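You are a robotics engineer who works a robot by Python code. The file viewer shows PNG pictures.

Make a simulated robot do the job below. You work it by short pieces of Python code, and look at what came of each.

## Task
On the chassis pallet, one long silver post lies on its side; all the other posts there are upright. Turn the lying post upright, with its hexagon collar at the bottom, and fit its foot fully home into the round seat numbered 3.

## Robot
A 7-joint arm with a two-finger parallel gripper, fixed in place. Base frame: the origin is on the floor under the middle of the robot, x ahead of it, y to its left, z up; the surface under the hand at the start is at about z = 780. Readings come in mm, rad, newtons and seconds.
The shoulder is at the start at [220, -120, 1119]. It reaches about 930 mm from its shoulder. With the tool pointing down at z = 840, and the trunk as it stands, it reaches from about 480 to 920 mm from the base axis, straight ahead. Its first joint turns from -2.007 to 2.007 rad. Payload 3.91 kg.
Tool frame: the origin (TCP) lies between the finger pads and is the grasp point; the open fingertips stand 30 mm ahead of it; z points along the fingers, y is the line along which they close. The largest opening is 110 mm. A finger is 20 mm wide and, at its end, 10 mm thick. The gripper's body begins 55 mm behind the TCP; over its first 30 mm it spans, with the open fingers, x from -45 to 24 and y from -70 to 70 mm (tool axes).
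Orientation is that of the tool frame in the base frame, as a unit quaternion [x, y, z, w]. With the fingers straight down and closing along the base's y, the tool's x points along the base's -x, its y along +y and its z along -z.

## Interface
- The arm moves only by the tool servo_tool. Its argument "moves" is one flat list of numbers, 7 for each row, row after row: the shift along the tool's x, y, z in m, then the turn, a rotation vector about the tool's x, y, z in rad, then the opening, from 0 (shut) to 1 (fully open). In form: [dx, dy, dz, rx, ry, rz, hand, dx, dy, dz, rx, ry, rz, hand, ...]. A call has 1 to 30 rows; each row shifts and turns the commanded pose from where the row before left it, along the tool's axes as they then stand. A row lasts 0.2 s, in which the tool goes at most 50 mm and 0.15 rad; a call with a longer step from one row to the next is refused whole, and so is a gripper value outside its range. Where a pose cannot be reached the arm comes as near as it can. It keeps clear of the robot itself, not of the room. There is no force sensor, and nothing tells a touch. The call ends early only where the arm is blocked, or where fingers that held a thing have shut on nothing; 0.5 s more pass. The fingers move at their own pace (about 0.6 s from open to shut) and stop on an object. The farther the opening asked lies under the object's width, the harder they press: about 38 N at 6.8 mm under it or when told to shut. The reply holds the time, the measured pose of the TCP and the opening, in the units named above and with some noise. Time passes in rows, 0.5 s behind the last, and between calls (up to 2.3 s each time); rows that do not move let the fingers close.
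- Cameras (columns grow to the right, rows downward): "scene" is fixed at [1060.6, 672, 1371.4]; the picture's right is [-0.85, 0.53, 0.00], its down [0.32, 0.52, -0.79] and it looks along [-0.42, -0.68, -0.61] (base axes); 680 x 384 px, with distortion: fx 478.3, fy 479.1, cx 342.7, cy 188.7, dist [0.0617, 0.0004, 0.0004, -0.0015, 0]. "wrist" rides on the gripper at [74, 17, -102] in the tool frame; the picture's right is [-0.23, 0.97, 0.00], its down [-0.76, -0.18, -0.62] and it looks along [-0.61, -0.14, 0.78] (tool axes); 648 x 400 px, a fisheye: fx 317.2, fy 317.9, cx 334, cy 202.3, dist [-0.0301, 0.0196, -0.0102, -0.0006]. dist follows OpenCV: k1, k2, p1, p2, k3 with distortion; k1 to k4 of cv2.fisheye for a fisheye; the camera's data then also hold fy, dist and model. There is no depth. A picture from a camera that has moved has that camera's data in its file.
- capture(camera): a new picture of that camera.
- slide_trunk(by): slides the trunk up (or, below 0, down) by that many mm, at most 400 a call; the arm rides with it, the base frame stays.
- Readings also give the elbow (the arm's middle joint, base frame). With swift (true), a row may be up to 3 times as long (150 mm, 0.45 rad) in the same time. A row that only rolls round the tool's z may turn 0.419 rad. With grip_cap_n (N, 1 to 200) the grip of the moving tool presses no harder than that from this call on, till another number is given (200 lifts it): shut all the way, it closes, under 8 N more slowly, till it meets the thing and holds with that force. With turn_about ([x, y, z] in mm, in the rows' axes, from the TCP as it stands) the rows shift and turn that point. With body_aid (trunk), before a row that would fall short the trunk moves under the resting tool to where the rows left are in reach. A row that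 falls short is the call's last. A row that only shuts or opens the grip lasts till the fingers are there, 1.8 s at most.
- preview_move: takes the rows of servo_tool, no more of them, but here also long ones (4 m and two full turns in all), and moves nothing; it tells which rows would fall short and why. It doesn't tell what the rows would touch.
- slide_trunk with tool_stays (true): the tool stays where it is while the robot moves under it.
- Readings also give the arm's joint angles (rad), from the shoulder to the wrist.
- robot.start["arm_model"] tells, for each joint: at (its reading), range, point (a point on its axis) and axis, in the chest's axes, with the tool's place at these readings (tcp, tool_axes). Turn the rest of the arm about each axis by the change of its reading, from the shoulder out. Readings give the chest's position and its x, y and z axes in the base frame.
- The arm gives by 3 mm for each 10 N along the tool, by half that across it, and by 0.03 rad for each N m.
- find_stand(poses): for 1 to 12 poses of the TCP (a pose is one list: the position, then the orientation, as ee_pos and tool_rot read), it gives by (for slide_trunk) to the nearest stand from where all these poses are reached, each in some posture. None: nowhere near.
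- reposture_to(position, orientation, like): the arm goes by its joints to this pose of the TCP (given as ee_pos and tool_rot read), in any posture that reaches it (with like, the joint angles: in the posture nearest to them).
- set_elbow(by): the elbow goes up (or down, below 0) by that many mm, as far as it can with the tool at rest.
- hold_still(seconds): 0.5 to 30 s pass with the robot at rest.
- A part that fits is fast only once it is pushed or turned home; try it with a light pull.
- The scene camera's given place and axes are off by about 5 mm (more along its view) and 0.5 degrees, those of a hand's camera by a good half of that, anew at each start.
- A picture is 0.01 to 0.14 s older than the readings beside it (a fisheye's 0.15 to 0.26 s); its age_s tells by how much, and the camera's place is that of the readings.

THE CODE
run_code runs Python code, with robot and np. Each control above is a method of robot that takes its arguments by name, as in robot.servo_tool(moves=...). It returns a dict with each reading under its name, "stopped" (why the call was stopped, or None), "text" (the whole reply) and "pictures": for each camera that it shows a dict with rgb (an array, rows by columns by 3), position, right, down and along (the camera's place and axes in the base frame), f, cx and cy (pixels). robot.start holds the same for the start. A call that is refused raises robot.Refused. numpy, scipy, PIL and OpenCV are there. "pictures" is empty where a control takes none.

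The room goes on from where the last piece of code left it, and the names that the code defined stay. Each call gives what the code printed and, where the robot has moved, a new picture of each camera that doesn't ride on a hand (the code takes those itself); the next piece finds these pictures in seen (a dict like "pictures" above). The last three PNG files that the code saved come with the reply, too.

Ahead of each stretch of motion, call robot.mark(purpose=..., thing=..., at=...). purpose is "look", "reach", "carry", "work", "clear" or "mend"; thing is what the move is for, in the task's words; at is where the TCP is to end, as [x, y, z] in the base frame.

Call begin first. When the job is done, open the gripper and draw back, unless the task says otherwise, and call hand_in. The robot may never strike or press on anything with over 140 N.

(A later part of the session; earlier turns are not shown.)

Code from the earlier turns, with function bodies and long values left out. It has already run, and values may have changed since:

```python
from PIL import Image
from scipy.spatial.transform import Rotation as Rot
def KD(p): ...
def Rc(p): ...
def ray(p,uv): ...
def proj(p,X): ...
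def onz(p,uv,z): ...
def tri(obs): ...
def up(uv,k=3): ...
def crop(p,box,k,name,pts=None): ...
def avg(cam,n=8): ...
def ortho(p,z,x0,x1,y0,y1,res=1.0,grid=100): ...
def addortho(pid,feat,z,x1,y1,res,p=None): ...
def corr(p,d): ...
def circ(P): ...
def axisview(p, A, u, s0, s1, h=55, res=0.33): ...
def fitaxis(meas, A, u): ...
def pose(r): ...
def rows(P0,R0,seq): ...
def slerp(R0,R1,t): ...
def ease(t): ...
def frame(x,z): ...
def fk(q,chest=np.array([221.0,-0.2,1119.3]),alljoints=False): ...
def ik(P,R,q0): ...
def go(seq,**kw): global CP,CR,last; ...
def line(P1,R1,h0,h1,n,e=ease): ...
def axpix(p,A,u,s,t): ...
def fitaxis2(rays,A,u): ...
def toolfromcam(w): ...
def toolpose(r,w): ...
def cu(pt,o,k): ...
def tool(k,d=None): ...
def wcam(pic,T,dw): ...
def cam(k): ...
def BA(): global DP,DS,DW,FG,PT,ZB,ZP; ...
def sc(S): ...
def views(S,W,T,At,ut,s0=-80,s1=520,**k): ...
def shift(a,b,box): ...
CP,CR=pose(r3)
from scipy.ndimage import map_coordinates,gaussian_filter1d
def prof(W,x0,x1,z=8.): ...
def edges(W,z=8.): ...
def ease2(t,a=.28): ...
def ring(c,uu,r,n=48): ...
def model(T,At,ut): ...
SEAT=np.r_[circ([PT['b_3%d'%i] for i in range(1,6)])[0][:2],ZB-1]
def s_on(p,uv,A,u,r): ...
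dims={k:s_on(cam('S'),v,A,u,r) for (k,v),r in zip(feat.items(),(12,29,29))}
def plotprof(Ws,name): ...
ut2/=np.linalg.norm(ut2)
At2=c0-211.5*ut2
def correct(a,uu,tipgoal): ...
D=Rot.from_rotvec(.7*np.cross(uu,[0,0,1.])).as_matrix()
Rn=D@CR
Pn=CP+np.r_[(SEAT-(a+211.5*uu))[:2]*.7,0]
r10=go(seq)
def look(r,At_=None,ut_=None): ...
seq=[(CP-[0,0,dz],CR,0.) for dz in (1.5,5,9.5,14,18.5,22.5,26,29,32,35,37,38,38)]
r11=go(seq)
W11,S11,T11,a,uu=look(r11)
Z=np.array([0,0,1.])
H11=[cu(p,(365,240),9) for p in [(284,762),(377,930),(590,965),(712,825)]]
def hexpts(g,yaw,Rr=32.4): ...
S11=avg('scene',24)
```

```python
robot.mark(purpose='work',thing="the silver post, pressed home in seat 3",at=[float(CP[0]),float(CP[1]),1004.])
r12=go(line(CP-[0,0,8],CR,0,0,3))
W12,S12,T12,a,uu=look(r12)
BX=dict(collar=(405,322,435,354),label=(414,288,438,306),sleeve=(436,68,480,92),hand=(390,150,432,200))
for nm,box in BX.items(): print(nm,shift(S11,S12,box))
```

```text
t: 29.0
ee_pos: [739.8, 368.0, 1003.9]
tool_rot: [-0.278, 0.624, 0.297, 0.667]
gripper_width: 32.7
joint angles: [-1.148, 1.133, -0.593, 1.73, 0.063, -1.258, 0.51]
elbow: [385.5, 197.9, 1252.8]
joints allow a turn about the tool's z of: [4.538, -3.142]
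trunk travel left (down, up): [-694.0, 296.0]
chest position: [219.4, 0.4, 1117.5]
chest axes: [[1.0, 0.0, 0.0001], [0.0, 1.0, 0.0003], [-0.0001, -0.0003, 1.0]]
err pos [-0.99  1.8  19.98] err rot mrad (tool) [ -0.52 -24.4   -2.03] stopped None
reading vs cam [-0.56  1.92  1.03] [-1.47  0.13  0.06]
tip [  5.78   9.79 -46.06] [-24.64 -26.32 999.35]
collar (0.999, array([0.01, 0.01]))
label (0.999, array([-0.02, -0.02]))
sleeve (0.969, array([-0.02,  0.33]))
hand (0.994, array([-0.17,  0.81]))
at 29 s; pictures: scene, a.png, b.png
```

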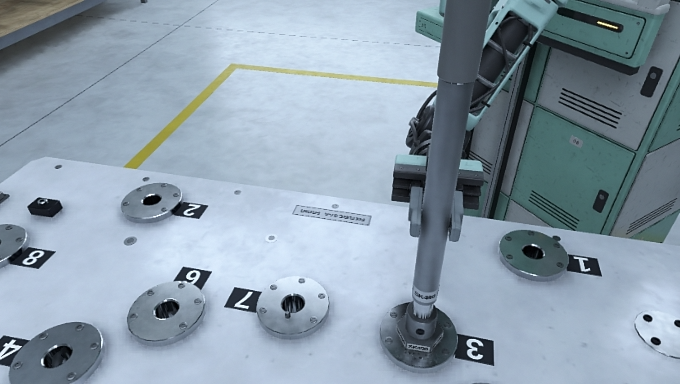

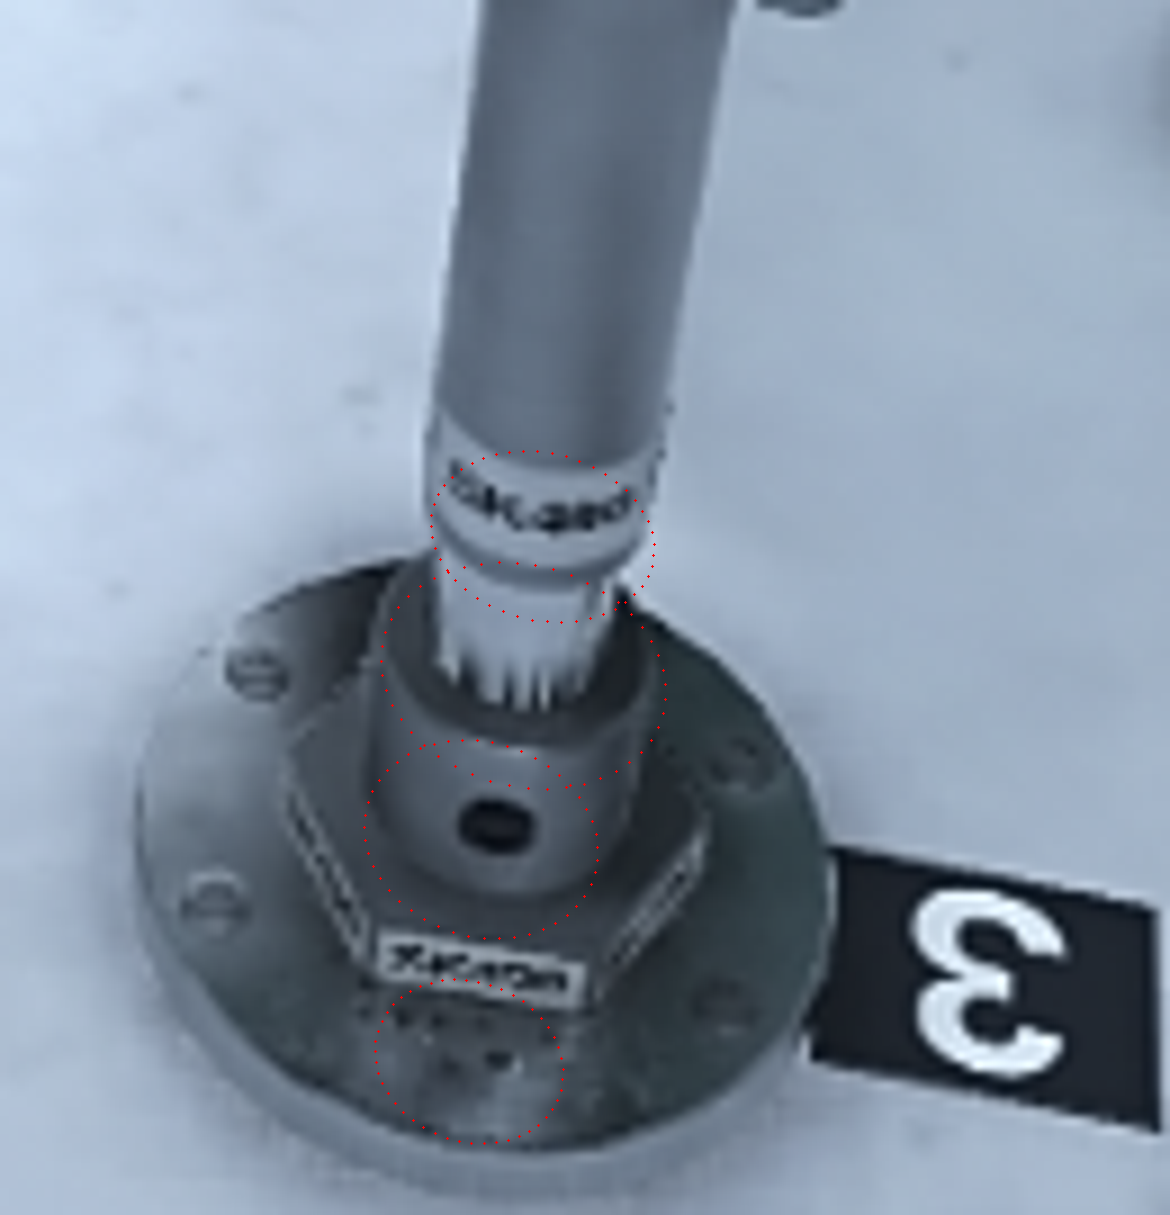

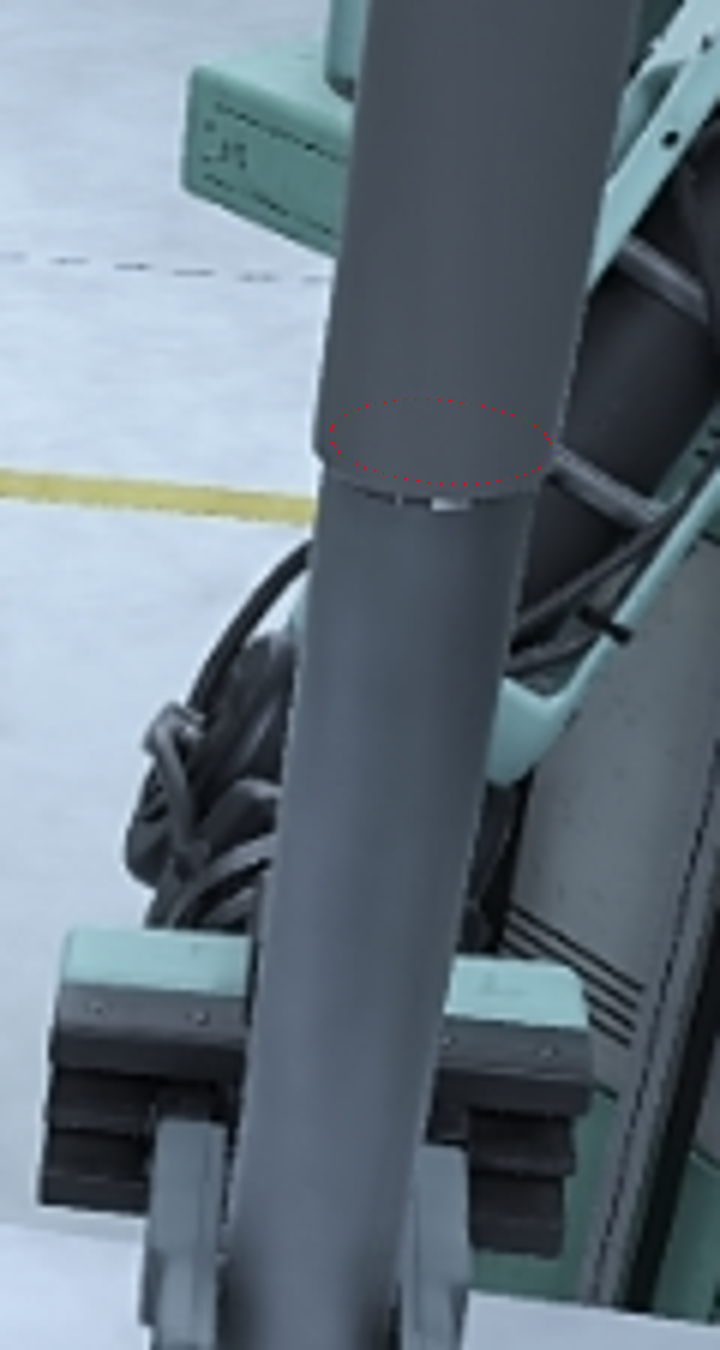

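```python
robot.mark(purpose='work',thing="the silver post, checked with a light pull",at=[float(CP[0]),float(CP[1]),1004.])
r13=go(line(np.array([CP[0]-.7,CP[1]+1.2,1004.5]),CR,0,0,5))
W13,S13,T13,a,uu=look(r13)
for nm,box in BX.items(): print(nm,shift(S12,S13,box))
```

```text
t: 30.3
ee_pos: [739.8, 368.5, 1004.4]
tool_rot: [-0.28, 0.632, 0.293, 0.661]
gripper_width: 32.7
joint angles: [-1.15, 1.114, -0.592, 1.747, 0.049, -1.239, 0.506]
elbow: [386.2, 196.8, 1256.9]
joints allow a turn about the tool's z of: [4.712, -3.142]
trunk travel left (down, up): [-694.0, 296.0]
chest position: [221.9, 1.4, 1119.0]
chest axes: [[1.0, 0.0, -0.0014], [0.0, 1.0, -0.0006], [0.0014, 0.0006, 1.0]]
err pos [-0.29  1.1  -0.1 ] err rot mrad (tool) [ 3.24 -2.83 -1.81] stopped None
reading vs cam [-1.17  0.69  0.47] [-2.96  1.01 -2.85]
tip [  1.98   5.09 -46.16] [-11.09  -8.68 999.9 ]
collar (0.901, array([-0.26, -0.49]))
label (0.952, array([-0.14, -0.43]))
sleeve (0.931, array([-0.18, -1.39]))
hand (0.992, array([ 0.19, -1.41]))
at 30 s; pictures: scene, a.png, b.png
```

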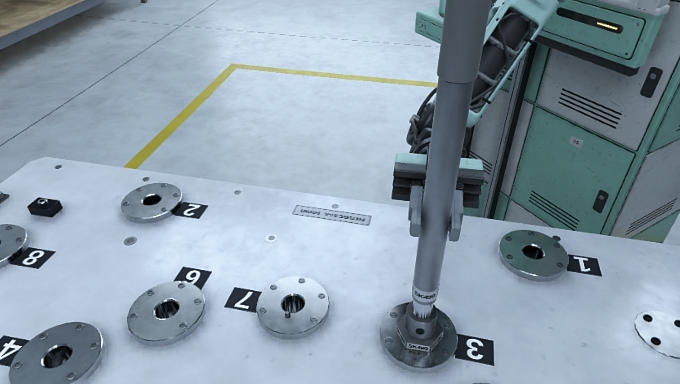

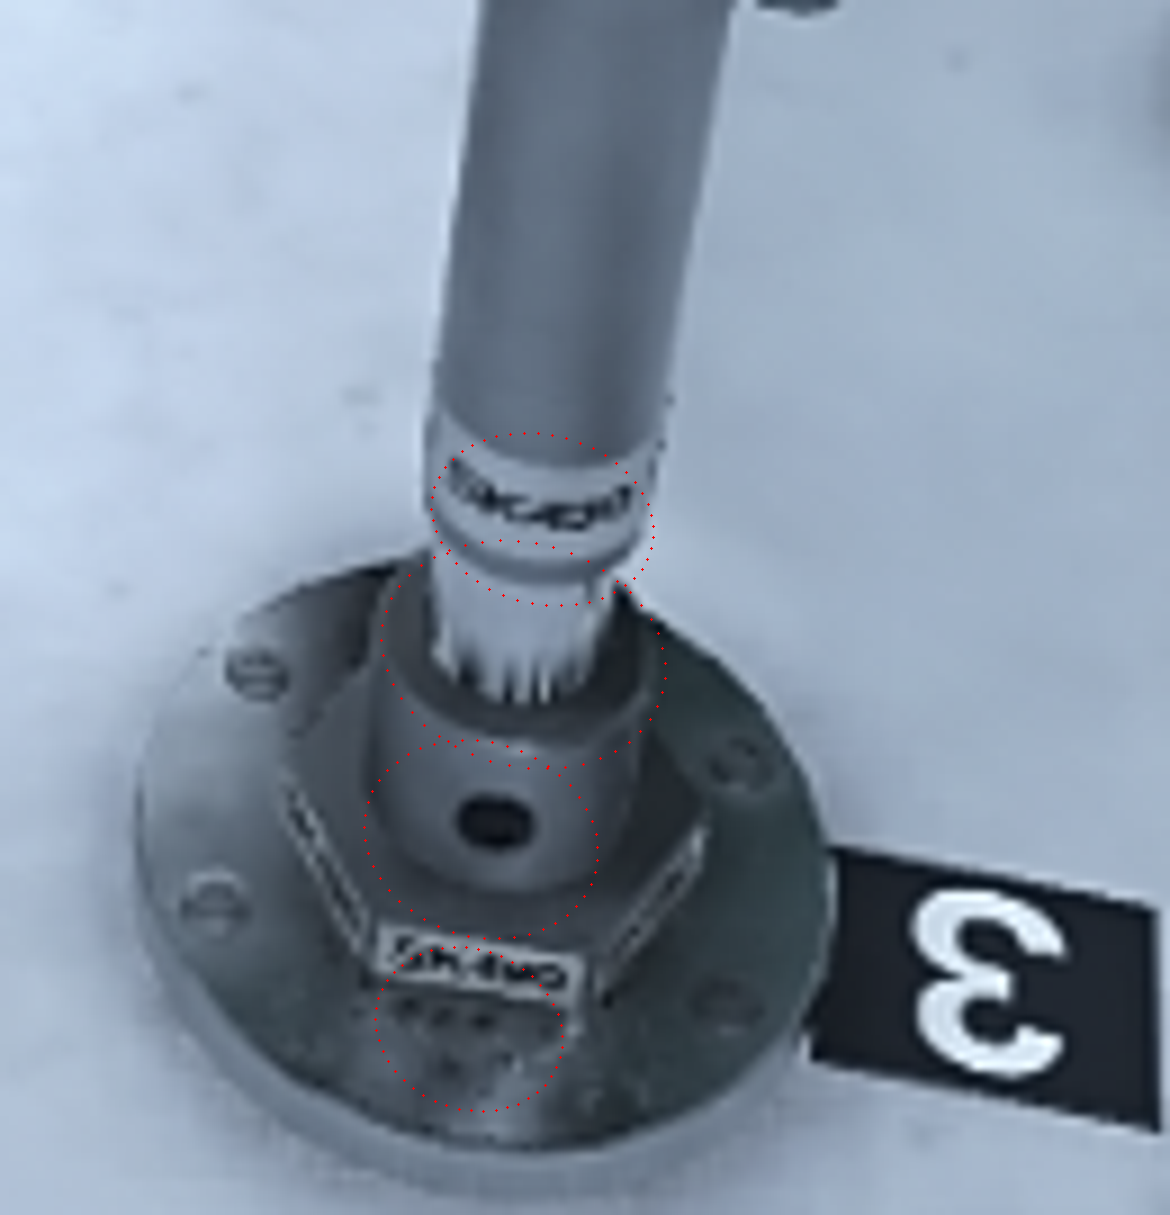

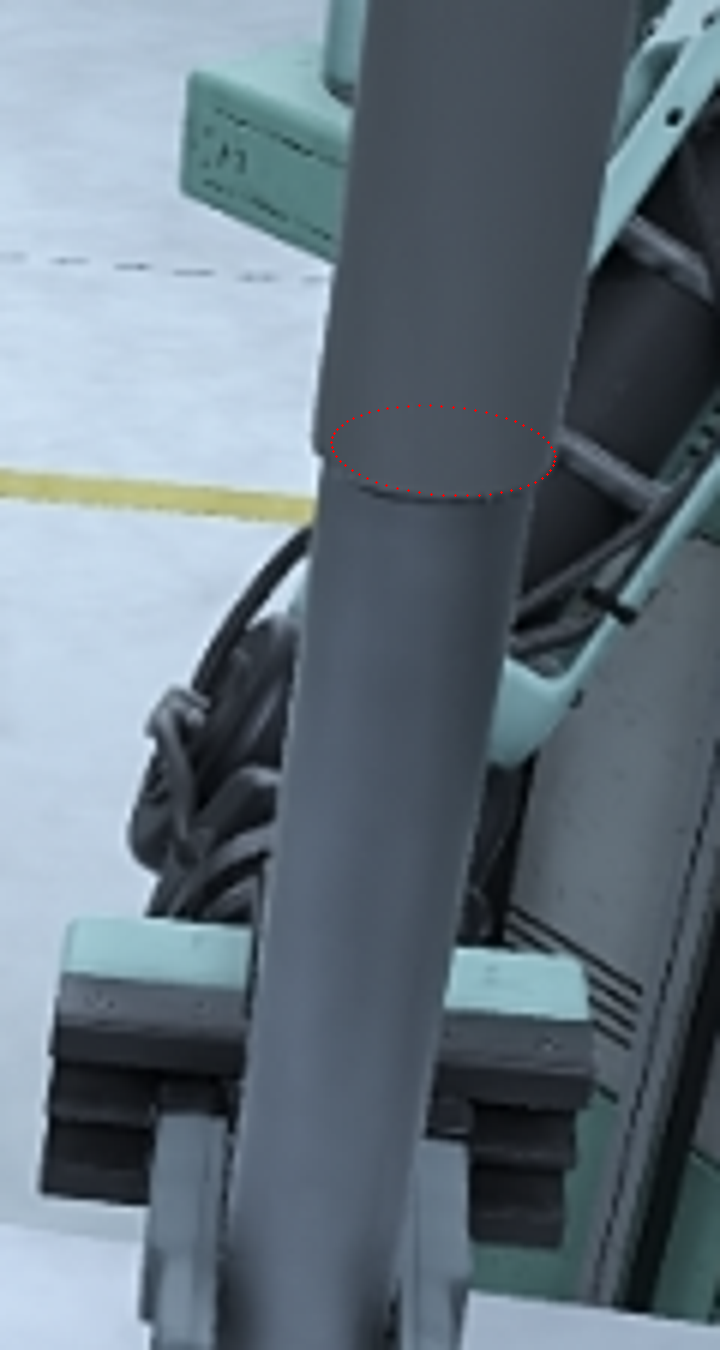

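```python
robot.mark(purpose='work',thing="the silver post, pressed home in seat 3",at=[float(CP[0]),float(CP[1]),1004.])
r14=go(line(np.array([CP[0],CP[1],993.]),CR,0,0,4))
S14=avg('scene',12)
for nm,box in BX.items(): print(nm,shift(S12,S14,box))
crop(S14,(385,305,455,365),16,'a.png',proj(sc(S14),hexpts(0,np.radians(47.5),32.8)))
back=-CR[:,2].copy();back[2]=0;back/=np.linalg.norm(back)
END=CP+back*125+[0,0,25]
seq=[(CP,CR,.6)]+line(END,CR,.6,1.,7)
print(robot.preview_move(moves=rows(CP,CR,seq))['text'],END,ik(END,CR,np.array(r14['joint angles'])))
```

```text
t: 31.4
ee_pos: [739.5, 368.2, 1004.4]
tool_rot: [-0.28, 0.632, 0.293, 0.661]
gripper_width: 32.7
joint angles: [-1.148, 1.117, -0.588, 1.742, 0.051, -1.239, 0.504]
elbow: [385.2, 196.4, 1258.1]
joints allow a turn about the tool's z of: [4.712, -3.142]
trunk travel left (down, up): [-694.0, 296.0]
chest position: [220.6, -1.1, 1118.2]
chest axes: [[1.0, 0.0, -0.0005], [0.0, 1.0, 0.0001], [0.0005, -0.0001, 1.0]]
err pos [-0.59  0.8  11.4 ] err rot mrad (tool) [ 3.24 -2.83 -1.81] stopped None
collar (0.954, array([-0.25, -0.76]))
label (0.968, array([-0.21, -0.68]))
sleeve (0.928, array([-0.17, -1.58]))
hand (0.992, array([ 0.25, -1.56]))
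every row is in reach [ 656.43  274.52 1018.  ] [-1.21  0.99 -0.61  2.18  0.02 -1.54  0.5 ]
at 31 s; pictures: scene, a.png
```

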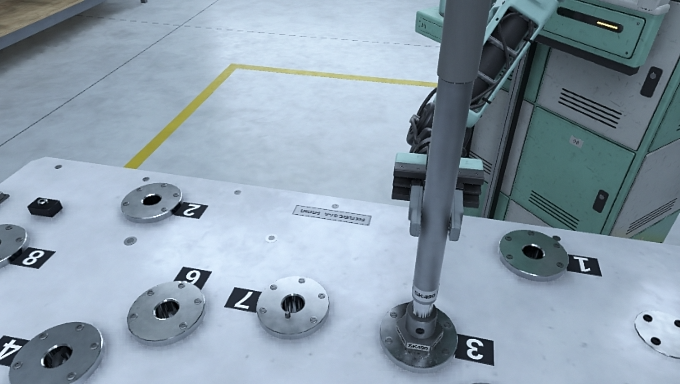

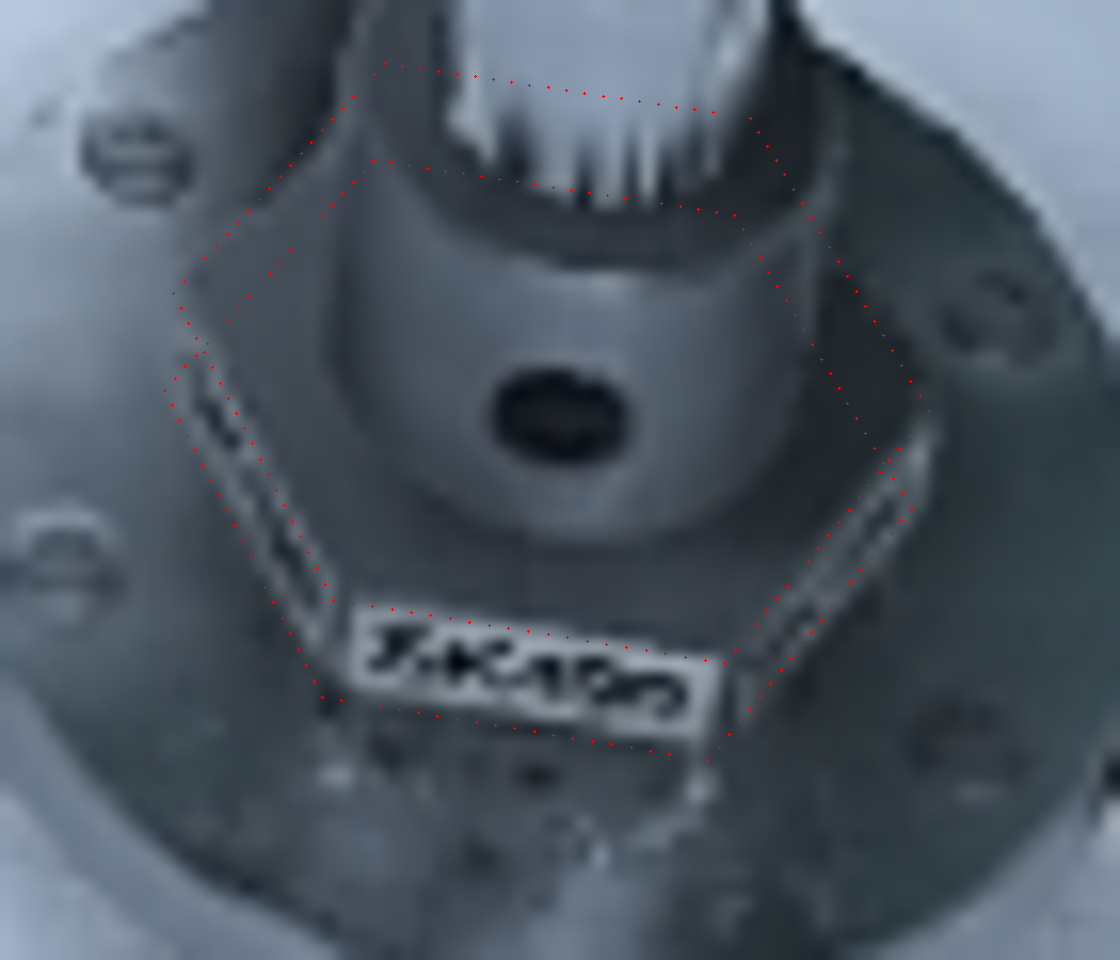

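```python
def slvprof(S):
    ang=np.radians(43.5)+np.radians(np.r_[np.linspace(-50,-25,30),np.linspace(25,50,30)])
    ss=np.arange(380,400,.1);o=[]
    g=S['rgb'].astype(float).mean(2)
    for s in ss:
        uv=proj(cam('S'),SEAT+np.c_[16.8*np.cos(ang),16.8*np.sin(ang),np.full(len(ang),s)]);o.append(map_coordinates(g,[uv[:,1],uv[:,0]],order=1).mean())
    o=np.array(o);return ss[np.argmin(o)],ss[np.argmax(gaussian_filter1d(o,3,order=1))]
for n,S in dict(S11=S11,S12=S12,S13=S13,S14=S14).items(): print(n,slvprof(S),shift(S12,S,(408,200,424,242)),shift(S12,S,(446,205,466,246)))
Image.fromarray(np.vstack([crop(S,(430,68,486,92),14,'a.png') for S in (S11,S12,S13,S14)])).save('a.png')
```

```text
S11 (np.float64(387.8000000000018), np.float64(390.0000000000023)) (0.991, array([ 0.02, -0.19])) (0.994, array([ 0.03, -0.02]))
S12 (np.float64(387.8000000000018), np.float64(390.0000000000023)) (1.0, array([0., 0.])) (1.0, array([0., 0.]))
S13 (np.float64(389.40000000000214), np.float64(390.2000000000023)) (0.98, array([-0.09, -0.53])) (0.989, array([-0.14, -0.37]))
S14 (np.float64(389.7000000000022), np.float64(390.80000000000246)) (0.98, array([-0.06, -0.75])) (0.985, array([-0.21, -0.52]))
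at 31 s; pictures: a.png
```

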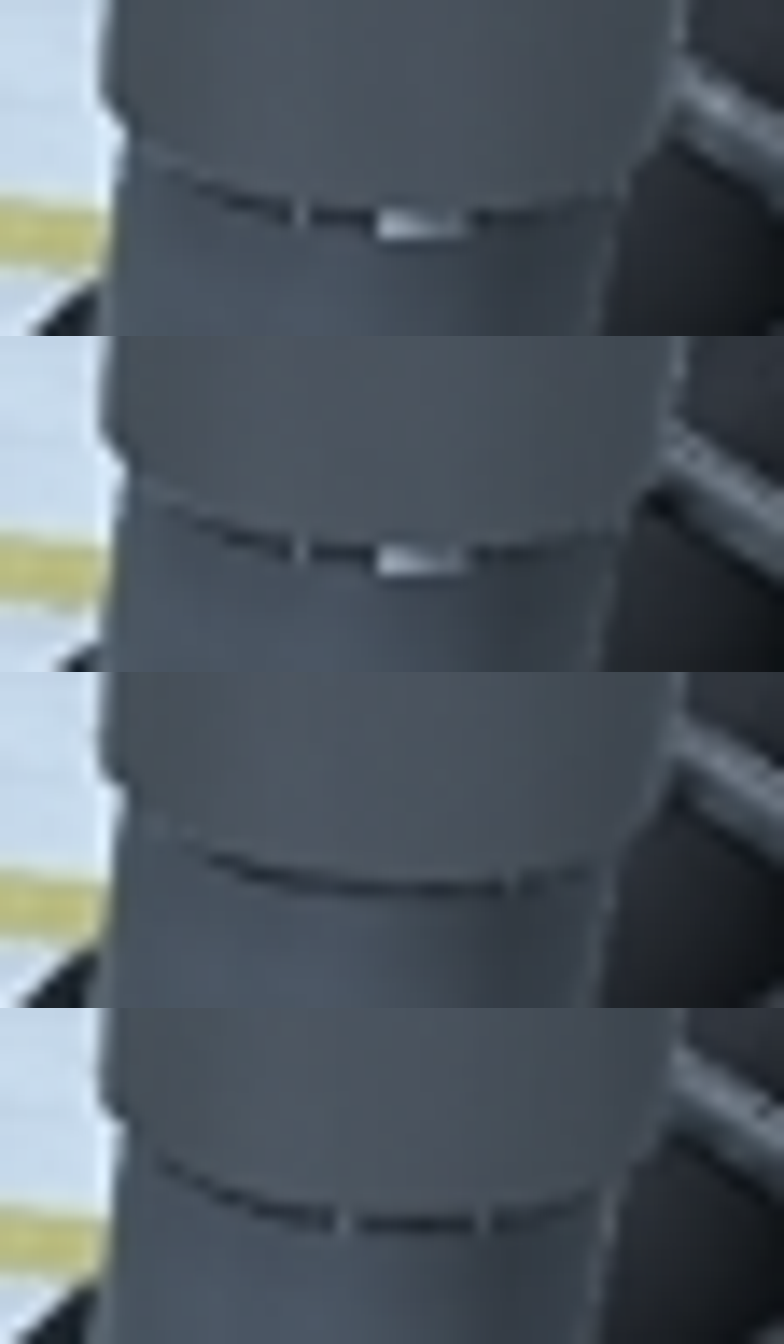

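```python
robot.mark(purpose='clear',thing="the silver post in seat 3",at=[float(x) for x in END])
r15=go(seq)
S15=avg('scene',24);W15=avg('wrist',8);T15=toolpose(r15,W15)
for nm in ('collar','label'): print(nm,shift(S12,S15,BX[nm]),shift(S14,S15,BX[nm]))
print(slvprof(S15))
crop(S15,(385,305,455,365),16,'a.png',proj(sc(S15),hexpts(0,np.radians(47.5),32.8)))
Image.fromarray(np.vstack([axisview(p,SEAT,Z,-60,520) for p in (sc(S15),wcam(W15,T15,DW))])).save('c.png')
crop(W15,(0,0,648,400),2,'b.png');
```

```text
t: 34.7
ee_pos: [656.3, 274.0, 1017.5]
tool_rot: [-0.281, 0.634, 0.294, 0.658]
gripper_width: 107.6
joint angles: [-1.213, 0.984, -0.616, 2.192, 0.023, -1.541, 0.503]
elbow: [357.3, 188.5, 1307.0]
joints allow a turn about the tool's z of: [4.712, -3.142]
trunk travel left (down, up): [-694.0, 296.0]
chest position: [220.9, -0.8, 1118.3]
chest axes: [[1.0, 0.0, -0.0009], [0.0, 1.0, -0.0001], [0.0009, 0.0001, 1.0]]
err pos [-0.13 -0.52 -0.5 ] err rot mrad (tool) [0.15 3.63 1.13] stopped None
reading vs cam [-0.64  0.05  1.01] [ 1.9   3.47 -1.42]
collar (0.953, array([-0.27, -0.71])) (0.995, array([-0.  , -0.01]))
label (0.967, array([-0.13, -0.66])) (0.991, array([0.03, 0.02]))
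(np.float64(389.7000000000022), np.float64(390.70000000000243))
at 35 s; pictures: scene, a.png, c.png, b.png
```

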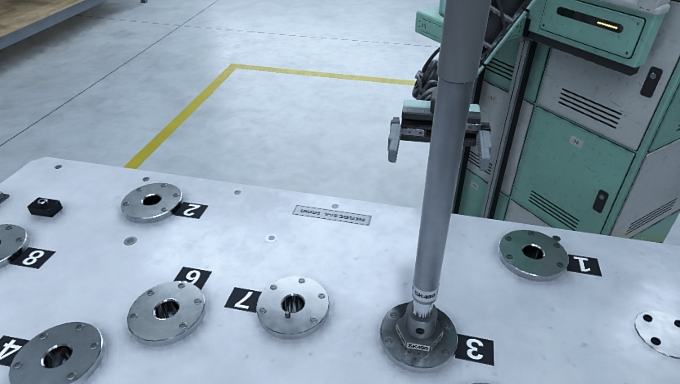

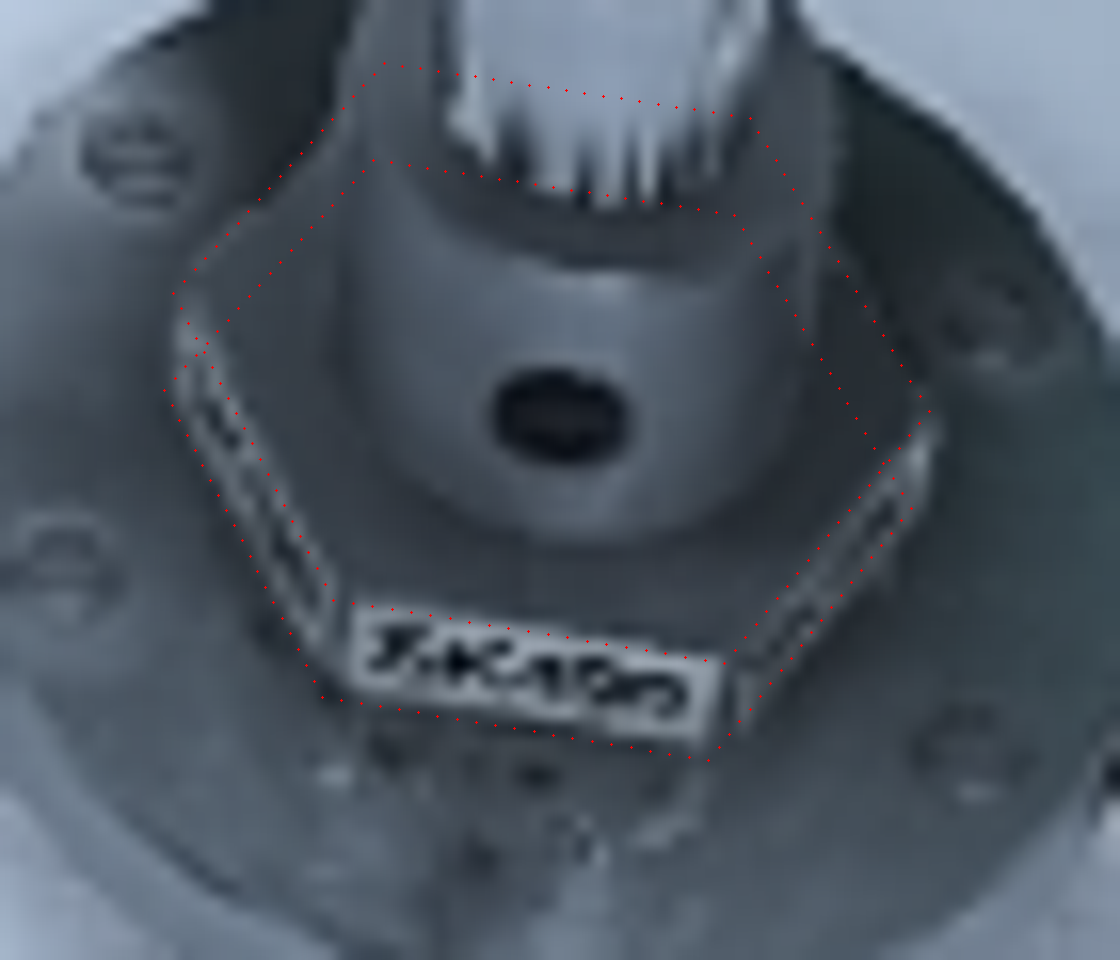

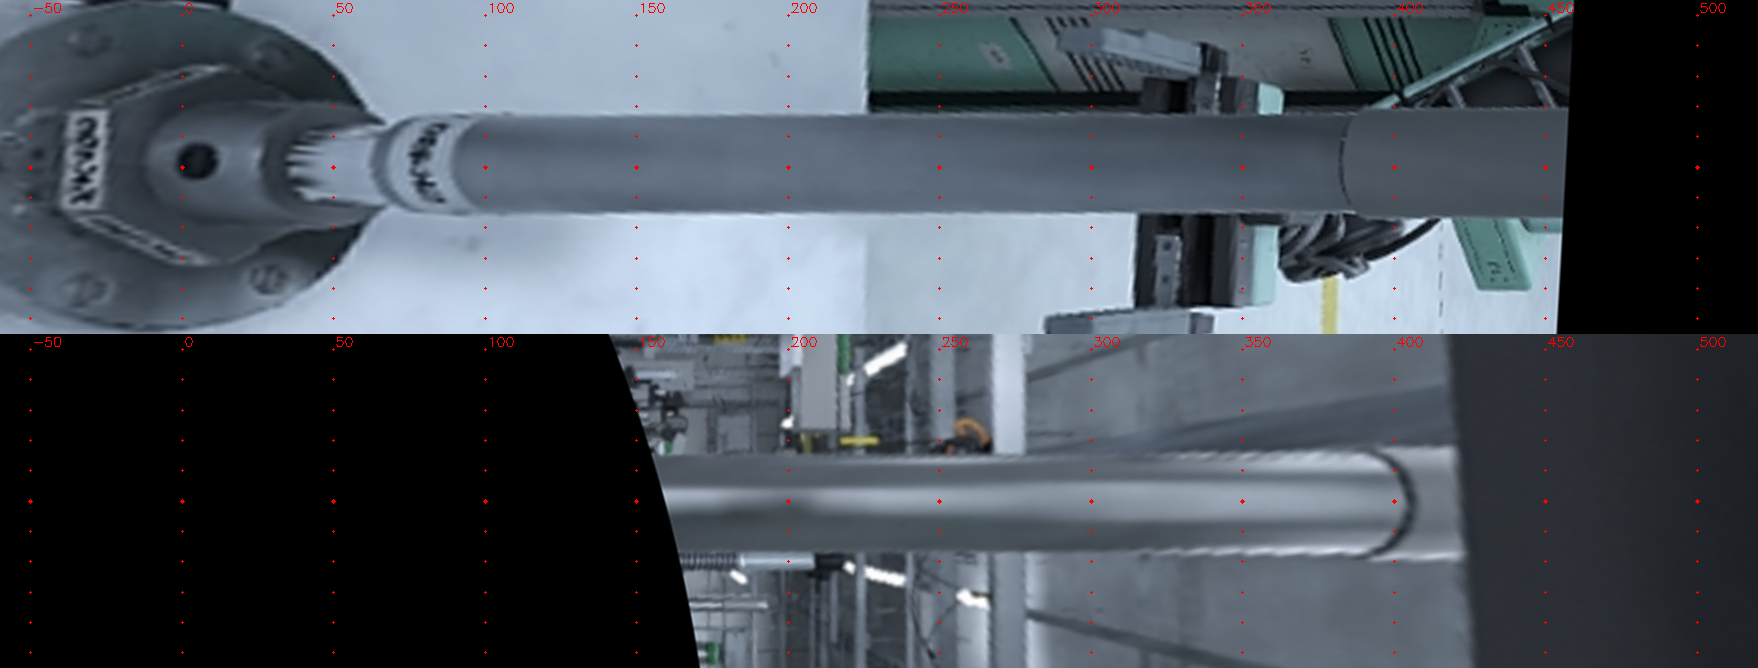

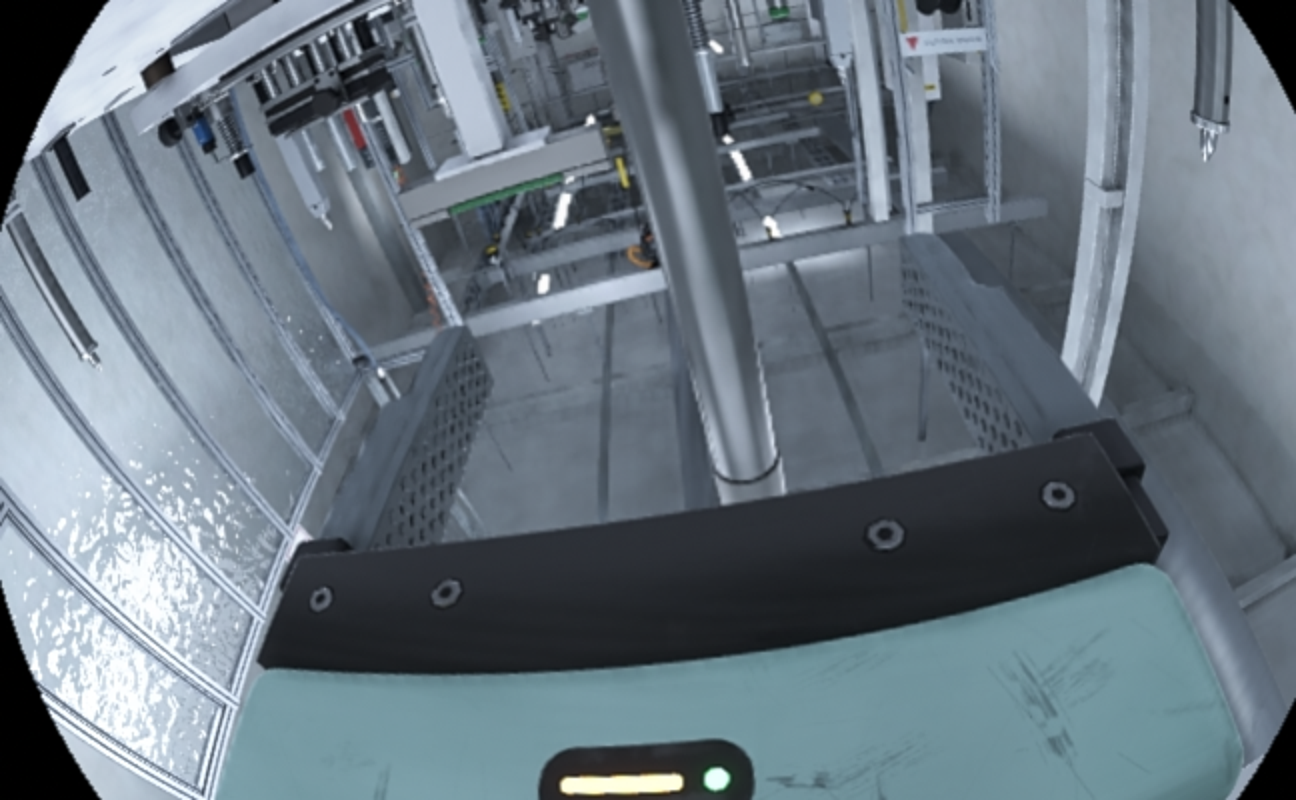

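Request:
hand_in()

```text
Handed in.
```

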